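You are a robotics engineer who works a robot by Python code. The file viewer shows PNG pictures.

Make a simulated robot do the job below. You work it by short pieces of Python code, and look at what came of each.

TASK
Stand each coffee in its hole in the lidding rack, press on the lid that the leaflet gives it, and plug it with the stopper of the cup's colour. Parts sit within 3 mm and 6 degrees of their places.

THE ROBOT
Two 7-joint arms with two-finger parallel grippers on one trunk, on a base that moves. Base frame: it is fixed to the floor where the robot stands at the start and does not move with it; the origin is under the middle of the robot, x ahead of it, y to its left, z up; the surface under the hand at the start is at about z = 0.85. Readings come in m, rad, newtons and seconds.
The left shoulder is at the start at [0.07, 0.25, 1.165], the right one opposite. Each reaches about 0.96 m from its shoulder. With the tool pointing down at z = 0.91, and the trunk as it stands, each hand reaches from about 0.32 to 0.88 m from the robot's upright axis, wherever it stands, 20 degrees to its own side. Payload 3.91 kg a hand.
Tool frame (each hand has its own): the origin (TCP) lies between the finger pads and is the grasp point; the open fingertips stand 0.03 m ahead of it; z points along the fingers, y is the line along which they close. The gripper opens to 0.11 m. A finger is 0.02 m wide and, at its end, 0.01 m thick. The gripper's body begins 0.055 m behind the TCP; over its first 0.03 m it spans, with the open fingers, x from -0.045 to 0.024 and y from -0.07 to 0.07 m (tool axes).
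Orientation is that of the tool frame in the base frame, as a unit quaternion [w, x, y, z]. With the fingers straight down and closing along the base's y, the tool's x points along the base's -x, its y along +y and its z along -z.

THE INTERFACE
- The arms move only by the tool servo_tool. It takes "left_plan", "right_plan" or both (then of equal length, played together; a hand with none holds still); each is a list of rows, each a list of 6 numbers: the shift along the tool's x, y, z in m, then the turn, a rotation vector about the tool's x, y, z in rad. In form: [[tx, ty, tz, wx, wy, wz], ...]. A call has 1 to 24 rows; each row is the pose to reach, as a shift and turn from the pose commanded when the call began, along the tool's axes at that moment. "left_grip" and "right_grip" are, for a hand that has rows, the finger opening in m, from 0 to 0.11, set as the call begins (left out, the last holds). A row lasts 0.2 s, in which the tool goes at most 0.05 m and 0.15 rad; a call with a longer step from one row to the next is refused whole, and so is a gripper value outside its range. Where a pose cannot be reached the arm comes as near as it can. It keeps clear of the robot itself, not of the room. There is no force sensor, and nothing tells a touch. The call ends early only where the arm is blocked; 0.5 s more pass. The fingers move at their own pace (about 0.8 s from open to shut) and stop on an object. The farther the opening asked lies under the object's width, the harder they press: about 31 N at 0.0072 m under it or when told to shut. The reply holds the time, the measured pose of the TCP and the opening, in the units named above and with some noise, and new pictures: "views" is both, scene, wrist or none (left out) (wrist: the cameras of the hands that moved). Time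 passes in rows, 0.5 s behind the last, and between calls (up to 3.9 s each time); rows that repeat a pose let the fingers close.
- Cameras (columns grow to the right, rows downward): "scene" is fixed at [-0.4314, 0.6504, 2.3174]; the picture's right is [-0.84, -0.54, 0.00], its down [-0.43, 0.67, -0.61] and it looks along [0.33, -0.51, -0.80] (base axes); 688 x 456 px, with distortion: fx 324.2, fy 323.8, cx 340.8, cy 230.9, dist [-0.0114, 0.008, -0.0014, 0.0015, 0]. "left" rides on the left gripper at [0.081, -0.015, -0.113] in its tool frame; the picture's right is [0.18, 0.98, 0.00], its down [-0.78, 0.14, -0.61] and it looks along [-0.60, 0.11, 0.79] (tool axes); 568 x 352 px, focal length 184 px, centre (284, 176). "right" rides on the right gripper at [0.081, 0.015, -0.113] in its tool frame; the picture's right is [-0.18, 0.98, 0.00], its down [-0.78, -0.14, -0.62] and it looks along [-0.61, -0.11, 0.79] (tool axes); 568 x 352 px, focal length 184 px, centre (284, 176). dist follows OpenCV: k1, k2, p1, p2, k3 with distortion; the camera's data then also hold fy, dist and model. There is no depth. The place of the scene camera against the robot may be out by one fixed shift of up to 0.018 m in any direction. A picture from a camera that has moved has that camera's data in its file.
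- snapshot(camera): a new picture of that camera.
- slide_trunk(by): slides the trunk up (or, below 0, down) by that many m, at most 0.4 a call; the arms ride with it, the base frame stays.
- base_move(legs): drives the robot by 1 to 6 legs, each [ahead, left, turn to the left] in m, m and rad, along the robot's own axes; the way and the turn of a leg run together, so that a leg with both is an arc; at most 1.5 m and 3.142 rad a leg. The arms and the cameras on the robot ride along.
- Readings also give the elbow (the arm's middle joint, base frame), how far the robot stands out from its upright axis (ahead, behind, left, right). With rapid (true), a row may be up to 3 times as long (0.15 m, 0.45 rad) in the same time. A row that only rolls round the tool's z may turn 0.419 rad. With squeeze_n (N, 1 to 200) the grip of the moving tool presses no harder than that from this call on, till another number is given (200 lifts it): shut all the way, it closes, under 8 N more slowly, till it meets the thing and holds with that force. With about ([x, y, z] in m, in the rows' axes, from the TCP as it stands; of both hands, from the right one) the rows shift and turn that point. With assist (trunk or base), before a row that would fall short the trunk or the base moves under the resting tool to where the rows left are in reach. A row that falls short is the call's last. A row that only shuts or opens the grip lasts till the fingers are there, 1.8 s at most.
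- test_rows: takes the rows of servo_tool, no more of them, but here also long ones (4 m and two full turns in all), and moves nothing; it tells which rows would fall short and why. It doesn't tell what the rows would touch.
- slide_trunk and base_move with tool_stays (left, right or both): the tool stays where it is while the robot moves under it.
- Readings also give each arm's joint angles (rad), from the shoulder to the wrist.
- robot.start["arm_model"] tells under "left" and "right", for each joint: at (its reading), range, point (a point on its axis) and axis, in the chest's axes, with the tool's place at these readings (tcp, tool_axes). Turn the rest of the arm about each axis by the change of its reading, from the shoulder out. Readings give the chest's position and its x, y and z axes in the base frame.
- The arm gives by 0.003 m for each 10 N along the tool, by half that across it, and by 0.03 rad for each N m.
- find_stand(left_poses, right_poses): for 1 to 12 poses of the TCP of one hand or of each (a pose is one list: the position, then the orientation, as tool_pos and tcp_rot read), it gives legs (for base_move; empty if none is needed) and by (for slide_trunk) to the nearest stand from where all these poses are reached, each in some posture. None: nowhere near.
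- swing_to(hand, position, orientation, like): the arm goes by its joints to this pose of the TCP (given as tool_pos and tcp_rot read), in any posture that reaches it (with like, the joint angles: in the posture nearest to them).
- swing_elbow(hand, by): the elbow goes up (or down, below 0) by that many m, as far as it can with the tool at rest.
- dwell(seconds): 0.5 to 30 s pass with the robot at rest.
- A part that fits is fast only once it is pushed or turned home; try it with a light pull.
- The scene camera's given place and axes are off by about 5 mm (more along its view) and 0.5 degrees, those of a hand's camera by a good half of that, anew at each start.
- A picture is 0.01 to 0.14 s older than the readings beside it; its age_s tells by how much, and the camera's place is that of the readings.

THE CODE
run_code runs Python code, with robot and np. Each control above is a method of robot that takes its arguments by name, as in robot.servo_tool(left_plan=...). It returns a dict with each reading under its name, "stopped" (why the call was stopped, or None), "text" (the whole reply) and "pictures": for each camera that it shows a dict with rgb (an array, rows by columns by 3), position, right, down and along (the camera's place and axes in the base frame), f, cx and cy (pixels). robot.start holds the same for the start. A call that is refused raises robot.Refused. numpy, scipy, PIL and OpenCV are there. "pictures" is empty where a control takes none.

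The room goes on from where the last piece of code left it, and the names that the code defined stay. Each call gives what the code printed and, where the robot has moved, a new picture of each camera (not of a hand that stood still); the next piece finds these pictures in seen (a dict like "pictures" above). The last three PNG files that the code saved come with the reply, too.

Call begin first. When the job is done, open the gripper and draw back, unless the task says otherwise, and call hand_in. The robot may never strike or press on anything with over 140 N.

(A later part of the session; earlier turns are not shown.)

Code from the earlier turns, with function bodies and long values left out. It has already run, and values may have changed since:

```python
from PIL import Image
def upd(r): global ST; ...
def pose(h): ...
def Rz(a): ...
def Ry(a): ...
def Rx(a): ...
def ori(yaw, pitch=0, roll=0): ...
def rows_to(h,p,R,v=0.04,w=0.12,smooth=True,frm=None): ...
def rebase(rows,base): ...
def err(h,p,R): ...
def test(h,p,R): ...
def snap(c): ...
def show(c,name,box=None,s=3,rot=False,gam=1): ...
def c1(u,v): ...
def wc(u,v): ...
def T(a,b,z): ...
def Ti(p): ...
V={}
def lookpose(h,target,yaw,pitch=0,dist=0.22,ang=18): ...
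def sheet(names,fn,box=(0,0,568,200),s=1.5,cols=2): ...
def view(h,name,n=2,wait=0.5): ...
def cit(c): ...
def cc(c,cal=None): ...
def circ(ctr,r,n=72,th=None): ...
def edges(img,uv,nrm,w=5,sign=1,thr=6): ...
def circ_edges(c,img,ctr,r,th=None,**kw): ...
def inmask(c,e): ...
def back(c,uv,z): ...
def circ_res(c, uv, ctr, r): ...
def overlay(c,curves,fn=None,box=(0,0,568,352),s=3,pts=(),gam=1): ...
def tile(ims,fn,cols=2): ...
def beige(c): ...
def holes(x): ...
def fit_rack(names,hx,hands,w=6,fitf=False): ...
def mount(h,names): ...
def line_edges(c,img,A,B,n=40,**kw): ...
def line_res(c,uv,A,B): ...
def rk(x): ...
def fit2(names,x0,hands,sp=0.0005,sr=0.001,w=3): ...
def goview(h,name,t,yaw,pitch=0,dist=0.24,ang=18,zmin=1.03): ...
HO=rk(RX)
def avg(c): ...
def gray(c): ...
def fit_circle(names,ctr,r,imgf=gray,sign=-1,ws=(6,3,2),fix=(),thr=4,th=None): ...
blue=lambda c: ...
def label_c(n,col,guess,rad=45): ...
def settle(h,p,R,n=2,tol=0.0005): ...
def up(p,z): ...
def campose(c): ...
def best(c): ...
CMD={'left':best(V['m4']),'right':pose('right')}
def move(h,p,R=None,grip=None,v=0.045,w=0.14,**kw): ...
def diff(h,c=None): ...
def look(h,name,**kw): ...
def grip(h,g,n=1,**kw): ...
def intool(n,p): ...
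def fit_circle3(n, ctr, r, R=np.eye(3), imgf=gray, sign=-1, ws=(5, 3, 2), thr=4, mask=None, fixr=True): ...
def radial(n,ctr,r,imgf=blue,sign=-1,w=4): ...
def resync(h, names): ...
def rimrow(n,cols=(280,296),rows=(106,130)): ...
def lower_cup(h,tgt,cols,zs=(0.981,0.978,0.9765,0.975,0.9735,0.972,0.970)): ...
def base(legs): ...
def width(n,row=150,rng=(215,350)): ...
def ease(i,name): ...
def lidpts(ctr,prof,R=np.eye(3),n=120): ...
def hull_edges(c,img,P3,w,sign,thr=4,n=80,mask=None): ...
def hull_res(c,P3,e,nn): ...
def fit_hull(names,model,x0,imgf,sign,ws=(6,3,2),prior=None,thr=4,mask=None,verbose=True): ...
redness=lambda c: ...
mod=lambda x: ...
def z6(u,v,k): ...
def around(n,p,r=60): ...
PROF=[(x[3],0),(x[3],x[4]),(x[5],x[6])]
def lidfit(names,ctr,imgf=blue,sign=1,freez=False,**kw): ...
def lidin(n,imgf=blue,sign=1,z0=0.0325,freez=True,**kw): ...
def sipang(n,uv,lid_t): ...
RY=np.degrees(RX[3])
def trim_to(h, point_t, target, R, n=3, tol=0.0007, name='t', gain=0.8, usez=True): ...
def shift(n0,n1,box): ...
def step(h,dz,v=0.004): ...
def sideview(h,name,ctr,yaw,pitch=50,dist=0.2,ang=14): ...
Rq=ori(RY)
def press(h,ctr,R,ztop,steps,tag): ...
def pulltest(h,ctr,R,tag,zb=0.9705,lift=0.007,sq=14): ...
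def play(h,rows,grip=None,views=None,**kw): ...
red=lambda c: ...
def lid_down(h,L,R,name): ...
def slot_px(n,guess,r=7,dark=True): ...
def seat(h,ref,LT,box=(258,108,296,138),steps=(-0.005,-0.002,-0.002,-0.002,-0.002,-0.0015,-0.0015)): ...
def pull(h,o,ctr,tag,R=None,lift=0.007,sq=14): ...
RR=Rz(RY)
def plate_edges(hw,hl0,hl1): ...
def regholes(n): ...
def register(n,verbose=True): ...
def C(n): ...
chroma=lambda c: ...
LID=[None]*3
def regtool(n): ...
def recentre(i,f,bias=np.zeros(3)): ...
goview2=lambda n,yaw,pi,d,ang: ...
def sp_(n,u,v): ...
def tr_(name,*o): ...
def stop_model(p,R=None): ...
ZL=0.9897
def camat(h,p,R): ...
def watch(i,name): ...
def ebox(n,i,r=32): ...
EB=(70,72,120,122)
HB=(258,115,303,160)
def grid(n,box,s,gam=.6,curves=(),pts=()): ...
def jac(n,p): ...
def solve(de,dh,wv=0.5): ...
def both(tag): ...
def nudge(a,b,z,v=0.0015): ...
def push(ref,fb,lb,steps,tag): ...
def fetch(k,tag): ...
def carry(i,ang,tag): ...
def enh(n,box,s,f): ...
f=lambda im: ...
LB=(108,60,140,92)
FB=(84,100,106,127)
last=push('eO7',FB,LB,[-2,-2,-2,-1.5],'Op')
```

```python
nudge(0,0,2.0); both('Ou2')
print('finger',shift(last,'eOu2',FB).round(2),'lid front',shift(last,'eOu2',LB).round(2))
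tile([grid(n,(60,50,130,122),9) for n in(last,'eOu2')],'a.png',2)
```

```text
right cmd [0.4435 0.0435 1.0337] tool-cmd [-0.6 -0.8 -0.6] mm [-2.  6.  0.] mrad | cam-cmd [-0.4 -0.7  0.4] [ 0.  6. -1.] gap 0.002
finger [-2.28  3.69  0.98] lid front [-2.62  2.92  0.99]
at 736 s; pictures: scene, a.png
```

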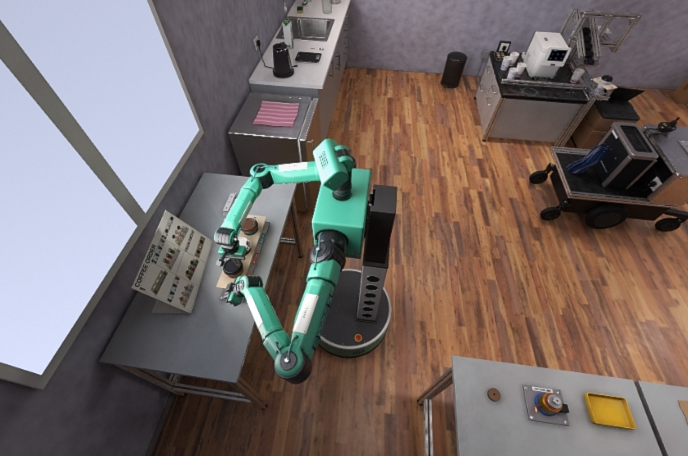

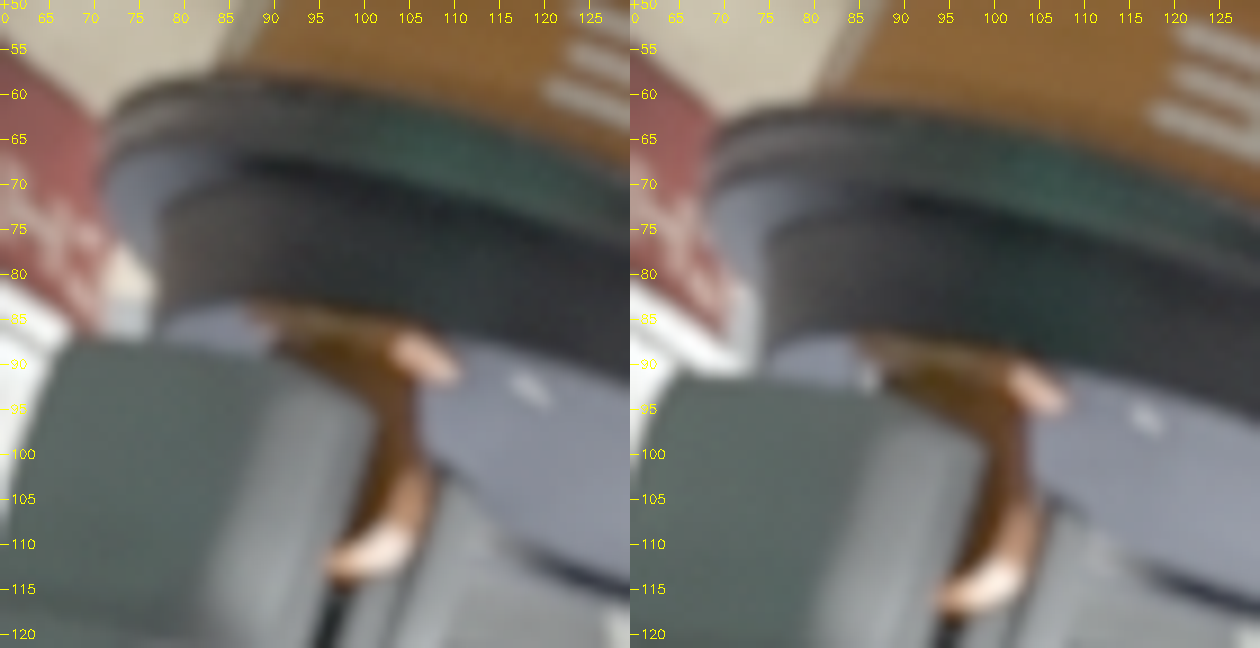

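```python
nudge(0,0,-8.5); both('Ov0'); nudge(0,0,3.5)
grip('right',0.02,3); step('right',0.04,v=0.012); both('Ov3')
print('lid',shift('eO2','eOv3',LB).round(2))
Image.fromarray(grid('eOv3',(50,30,200,135),7)).save('b.png')
move('left',T(0.43,0.33,1.13),ori(25,20),grip=0.11)
move('right',up(CMD['right'][0],1.09),grip=0.11); move('right',up(HO[0],1.09),Rq)
for i in(0,1,2):
    move('right',up(HO[i],1.08),Rq); look('right','F%d'%i,n=3); register('F%d'%i)
for i,(f,sg) in enumerate([(beige,1),(chroma,1),(beige,1)]):
    LID[i]=lidfit(['F%d'%i],up(HO[i],0.9712),f,sg,thr=3); print('   off hole',(RR.T@(LID[i]-HO[i])*1000).round(1))
tile([overlay(C('F%d'%i),[lidpts(LID[i],PROF,n=60),stop_model(up(HO[i],ZL)+RR@[-0.0368,0,0])],box=(230,65,340,170),s=5.8,gam=.8) for i in range(3)],'a.png',3)
```

```text
right cmd [0.4435 0.0435 1.0252] tool-cmd [ 0.6 -1.5  4.5] mm [ 2.  1. -1.] mrad | cam-cmd [-0.4 -0.9  4.7] [1. 2. 1.] gap 0.002
right cmd [0.4435 0.0435 1.0687] tool-cmd [ 0.1 -1.1  0. ] mm [ 1. -4. -1.] mrad | cam-cmd [-0.7 -0.6  1. ] [ 0. -5. -2.] gap 0.0197
lid [ 0.5  -0.2   0.98]
right cmd [0.4801 0.0467 1.08  ] tool-cmd [-1.5 -2.  -1.1] mm [0. 2. 5.] mrad | cam-cmd [ 0.2 -1.7  0.2] [ 1. -0.  5.] gap 0.1094
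F0 reg [-0.6  0.2  0.3] [ 1.4  0.  -1.6] [(120, np.float64(0.15)), (86, np.float64(0.2)), (20, np.float64(0.23)), (35, np.float64(0.09))]
right cmd [ 0.4788 -0.0809  1.08  ] tool-cmd [ 1.4 -2.5 -2.3] mm [ 3. -3.  3.] mrad | cam-cmd [ 2.  -3.3 -2.2] [ 3. -2.  4.] gap 0.1094
F1 reg [0.2 0.1 0.7] [0.1 3.8 0.6] [(120, np.float64(0.11)), (86, np.float64(0.23)), (40, np.float64(0.05)), (40, np.float64(0.14))]
right cmd [ 0.4776 -0.2084  1.08  ] tool-cmd [-0.1 -0.1  0.8] mm [ 3. -3.  3.] mrad | cam-cmd [-0.2 -0.7  0.5] [ 4. -4.  2.] gap 0.1094
F2 reg [ 0.2 -0.3  0.2] [0.8 0.3 1.5] [(100, np.float64(0.08)), (95, np.float64(0.2)), (40, np.float64(0.07)), (10, np.float64(0.64))]
[(80, 0.33)]
['F0'] lid [0.4793 0.0463 0.9712] in tool [0.     0.0014 0.1084]
   off hole [-0.8 -0.4 33.1]
[(79, 0.17)]
['F1'] lid [ 0.4775 -0.0805  0.9712] in tool [0.0033 0.0028 0.1066]
   off hole [-1.3  0.3 33.1]
[(80, 0.18)]
['F2'] lid [ 0.4765 -0.2077  0.9712] in tool [0.0013 0.0007 0.1094]
   off hole [-1.1  0.7 33.1]
at 754 s; pictures: scene, right, left, b.png, a.png
```

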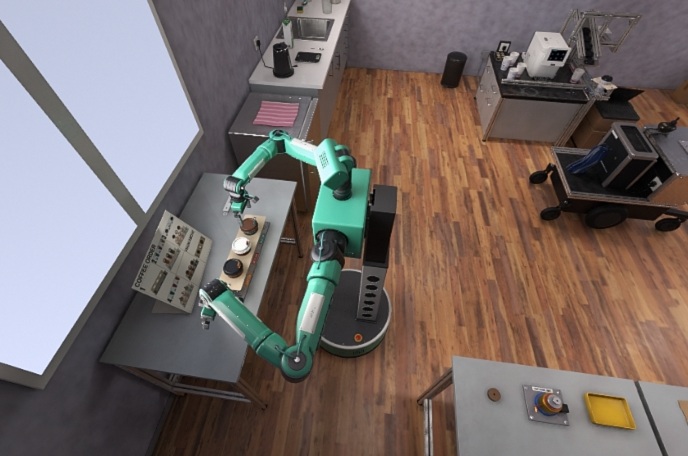

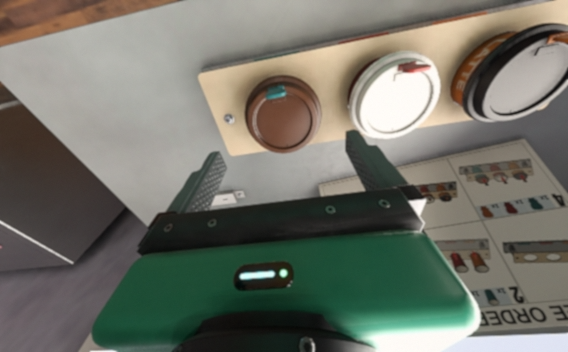

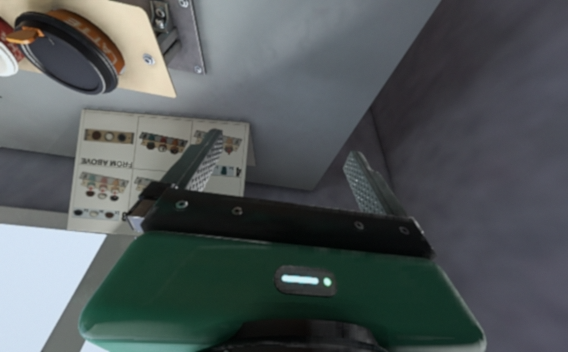

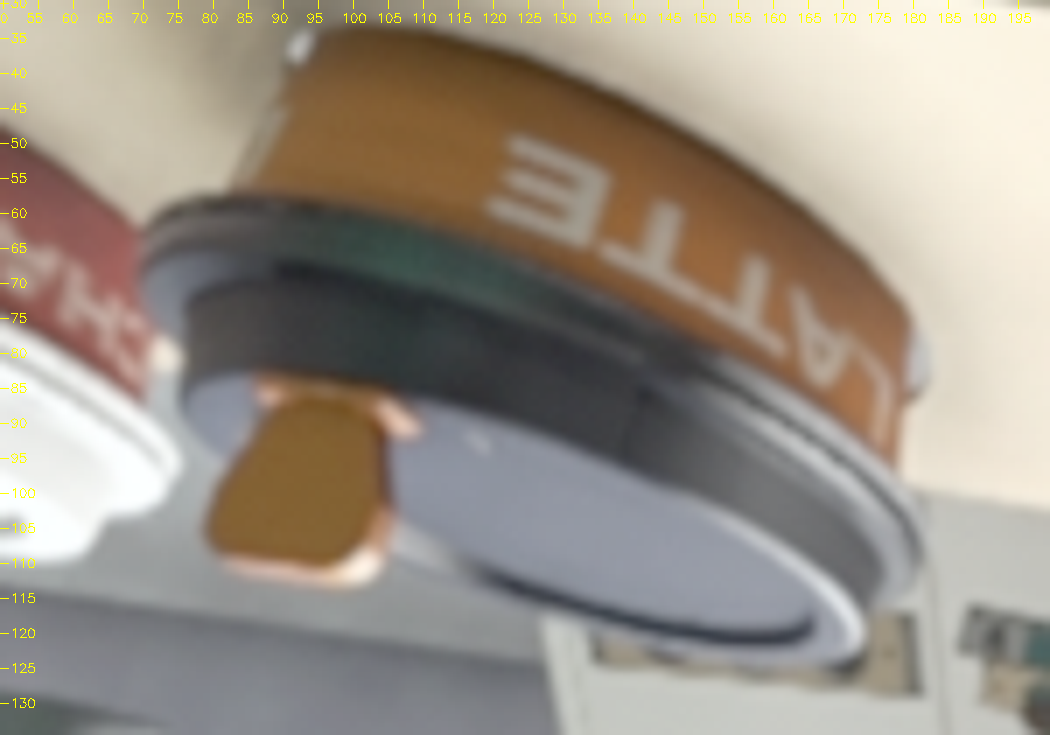

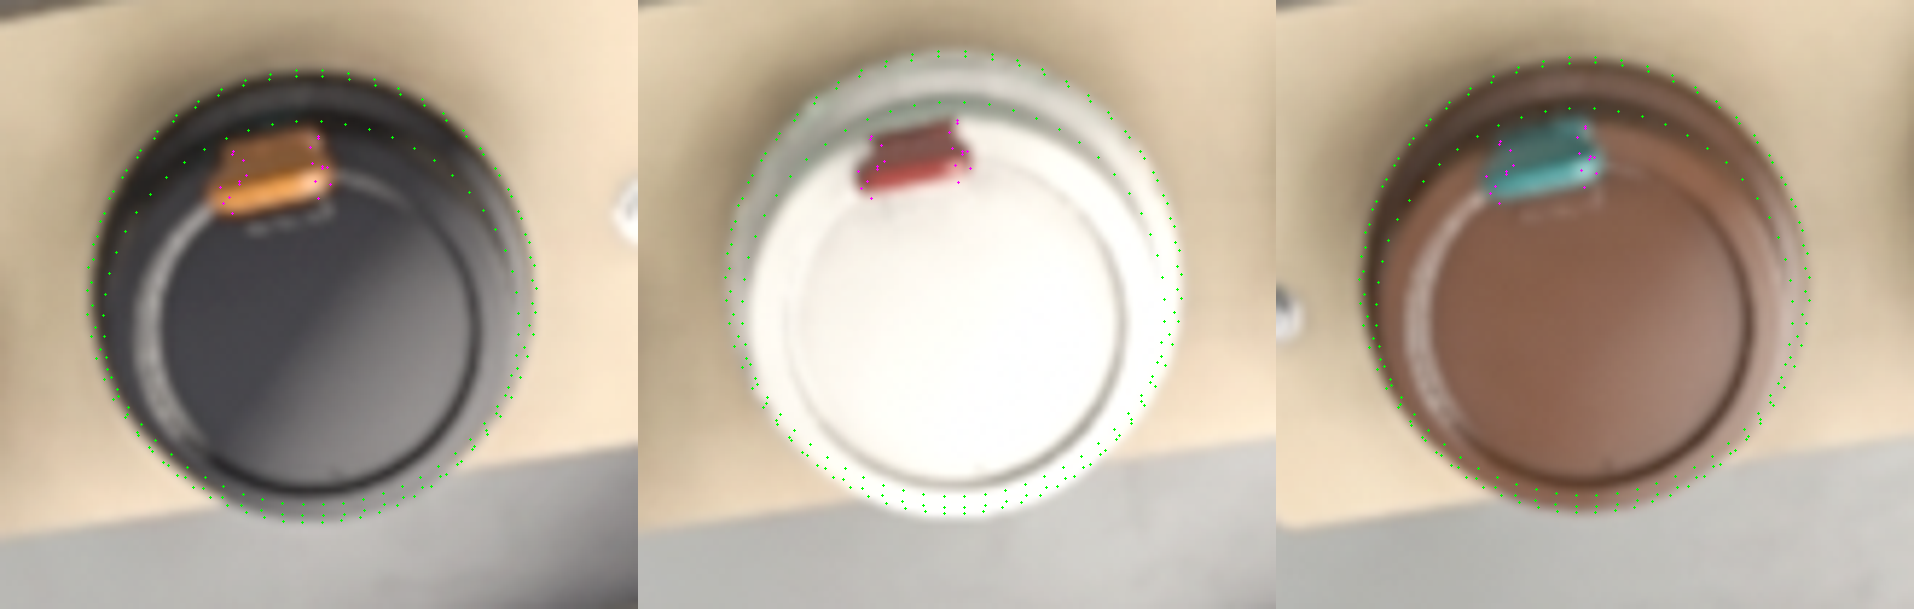

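```python
p,R=lookpose('right',up(HO[1],0.96),RY,50,0.27,16); s=test('right',p,R); print(Ti(p),s[:150])
if 'every' in s:
    move('right',p,R); look('right','Z0',n=4); show(V['Z0'],'a.png',(110,20,470,170),5,True,.8)
move('right',T(0.40,-0.42,1.22),ori(25,10),grip=0.11); move('left',T(0.40,0.22,1.22),ori(25,10),grip=0.11)
look('right','Z1'); look('left','Z2')
s=snap('scene'); show(s,'b.png',(90,160,320,400),5)
sheet(['Z1','Z2'],'c.png',s=2.5,cols=1)
```

```text
[ 0.3706 -0.0948  1.0592] every row is in reach
right cmd [ 0.3706 -0.0948  1.0592] tool-cmd [-2.1 -1.9 -0.2] mm [ 5. -2.  5.] mrad | cam-cmd [-1.3 -2.8 -0.4] [ 5. -4.  2.] gap 0.1094
right cmd [ 0.4  -0.42  1.22] tool-cmd [ 0.8 -4.1 -3.4] mm [2. 2. 3.] mrad | cam-cmd [ 1.1 -3.1 -3.1] [3. 1. 3.] gap 0.1094
left cmd [0.4  0.22 1.22] tool-cmd [ 0.  -0.3 -1.6] mm [-2. -1.  3.] mrad | cam-cmd [ 0.1  0.7 -1.2] [-1. -0.  3.] gap 0.1097
at 763 s; pictures: scene, right, left, a.png, b.png, c.png
```

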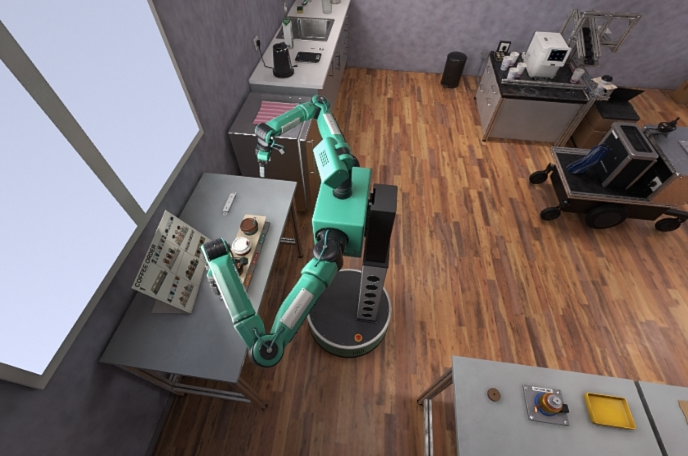

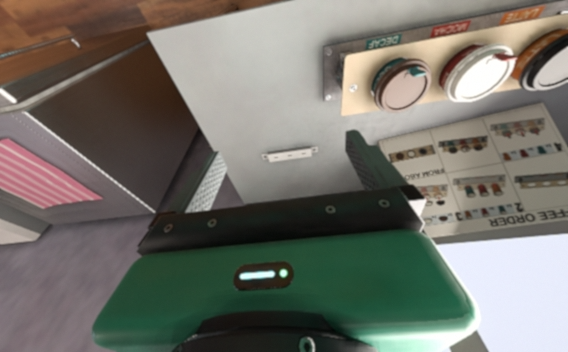

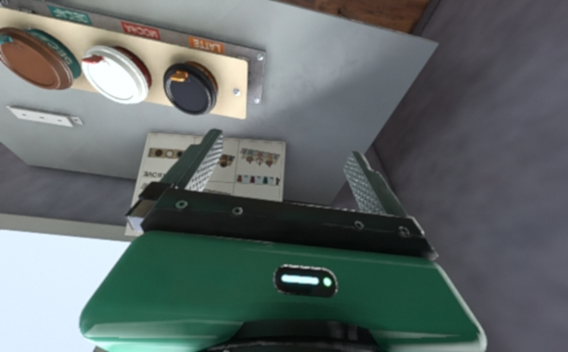

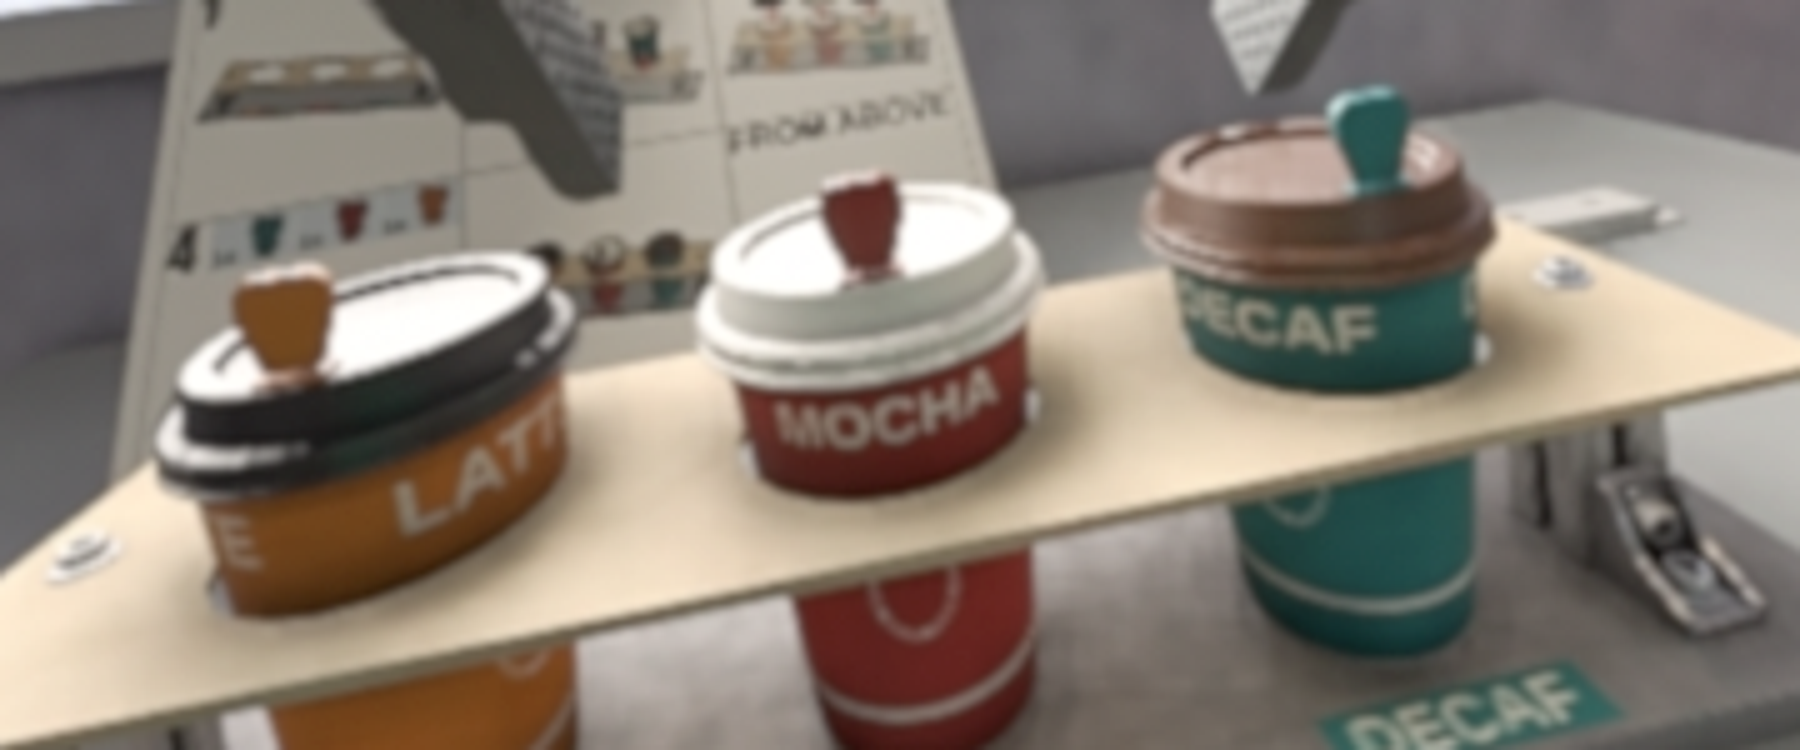

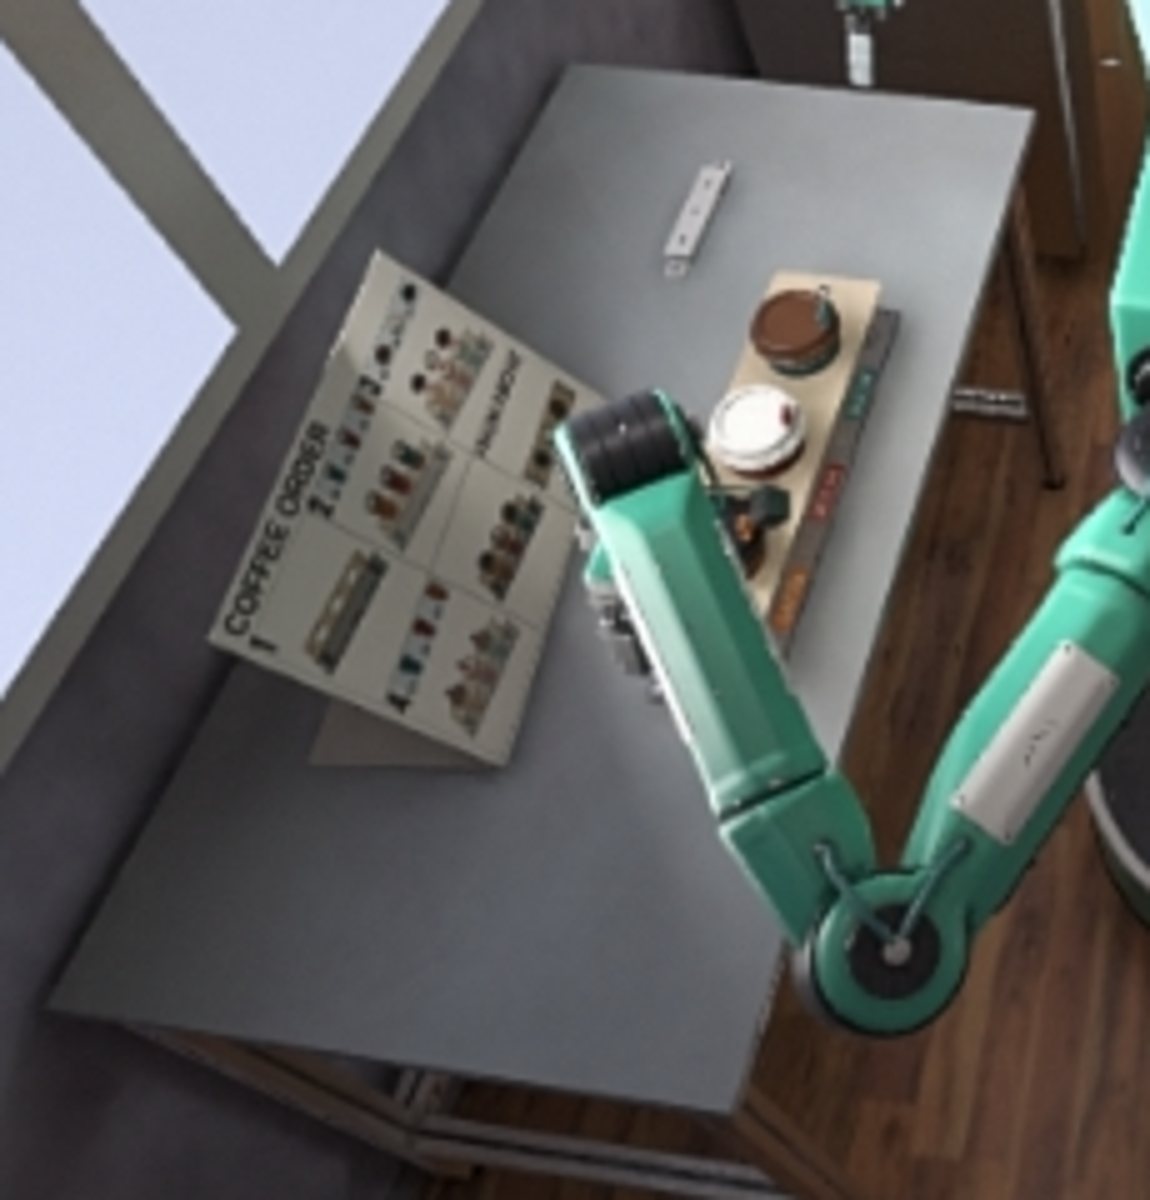

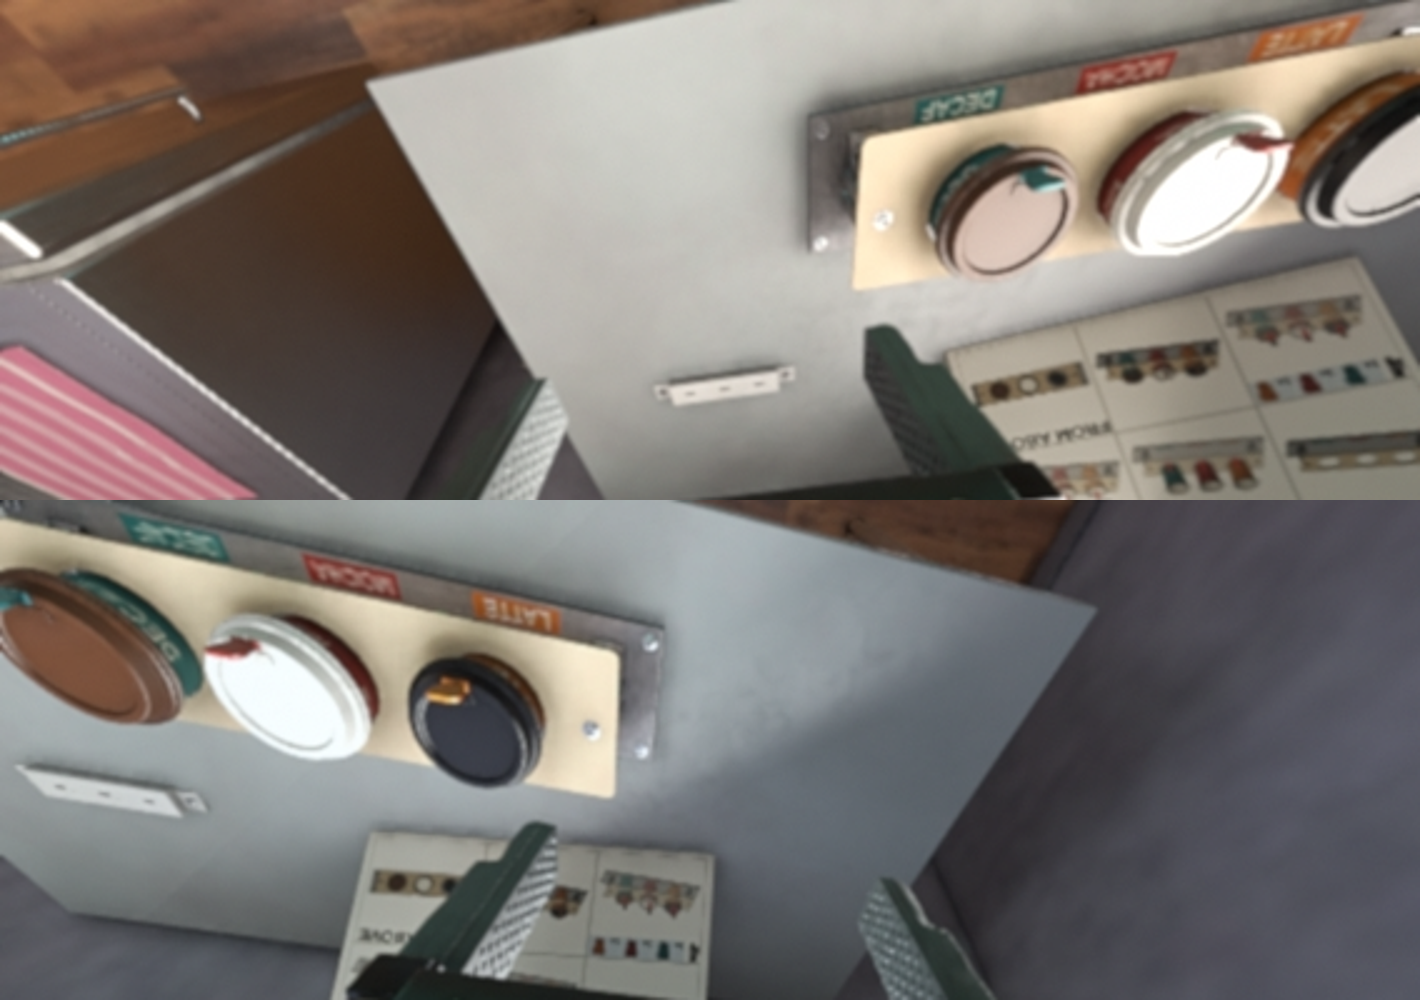

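Request:
hand_in()

```text
Handed in.
```

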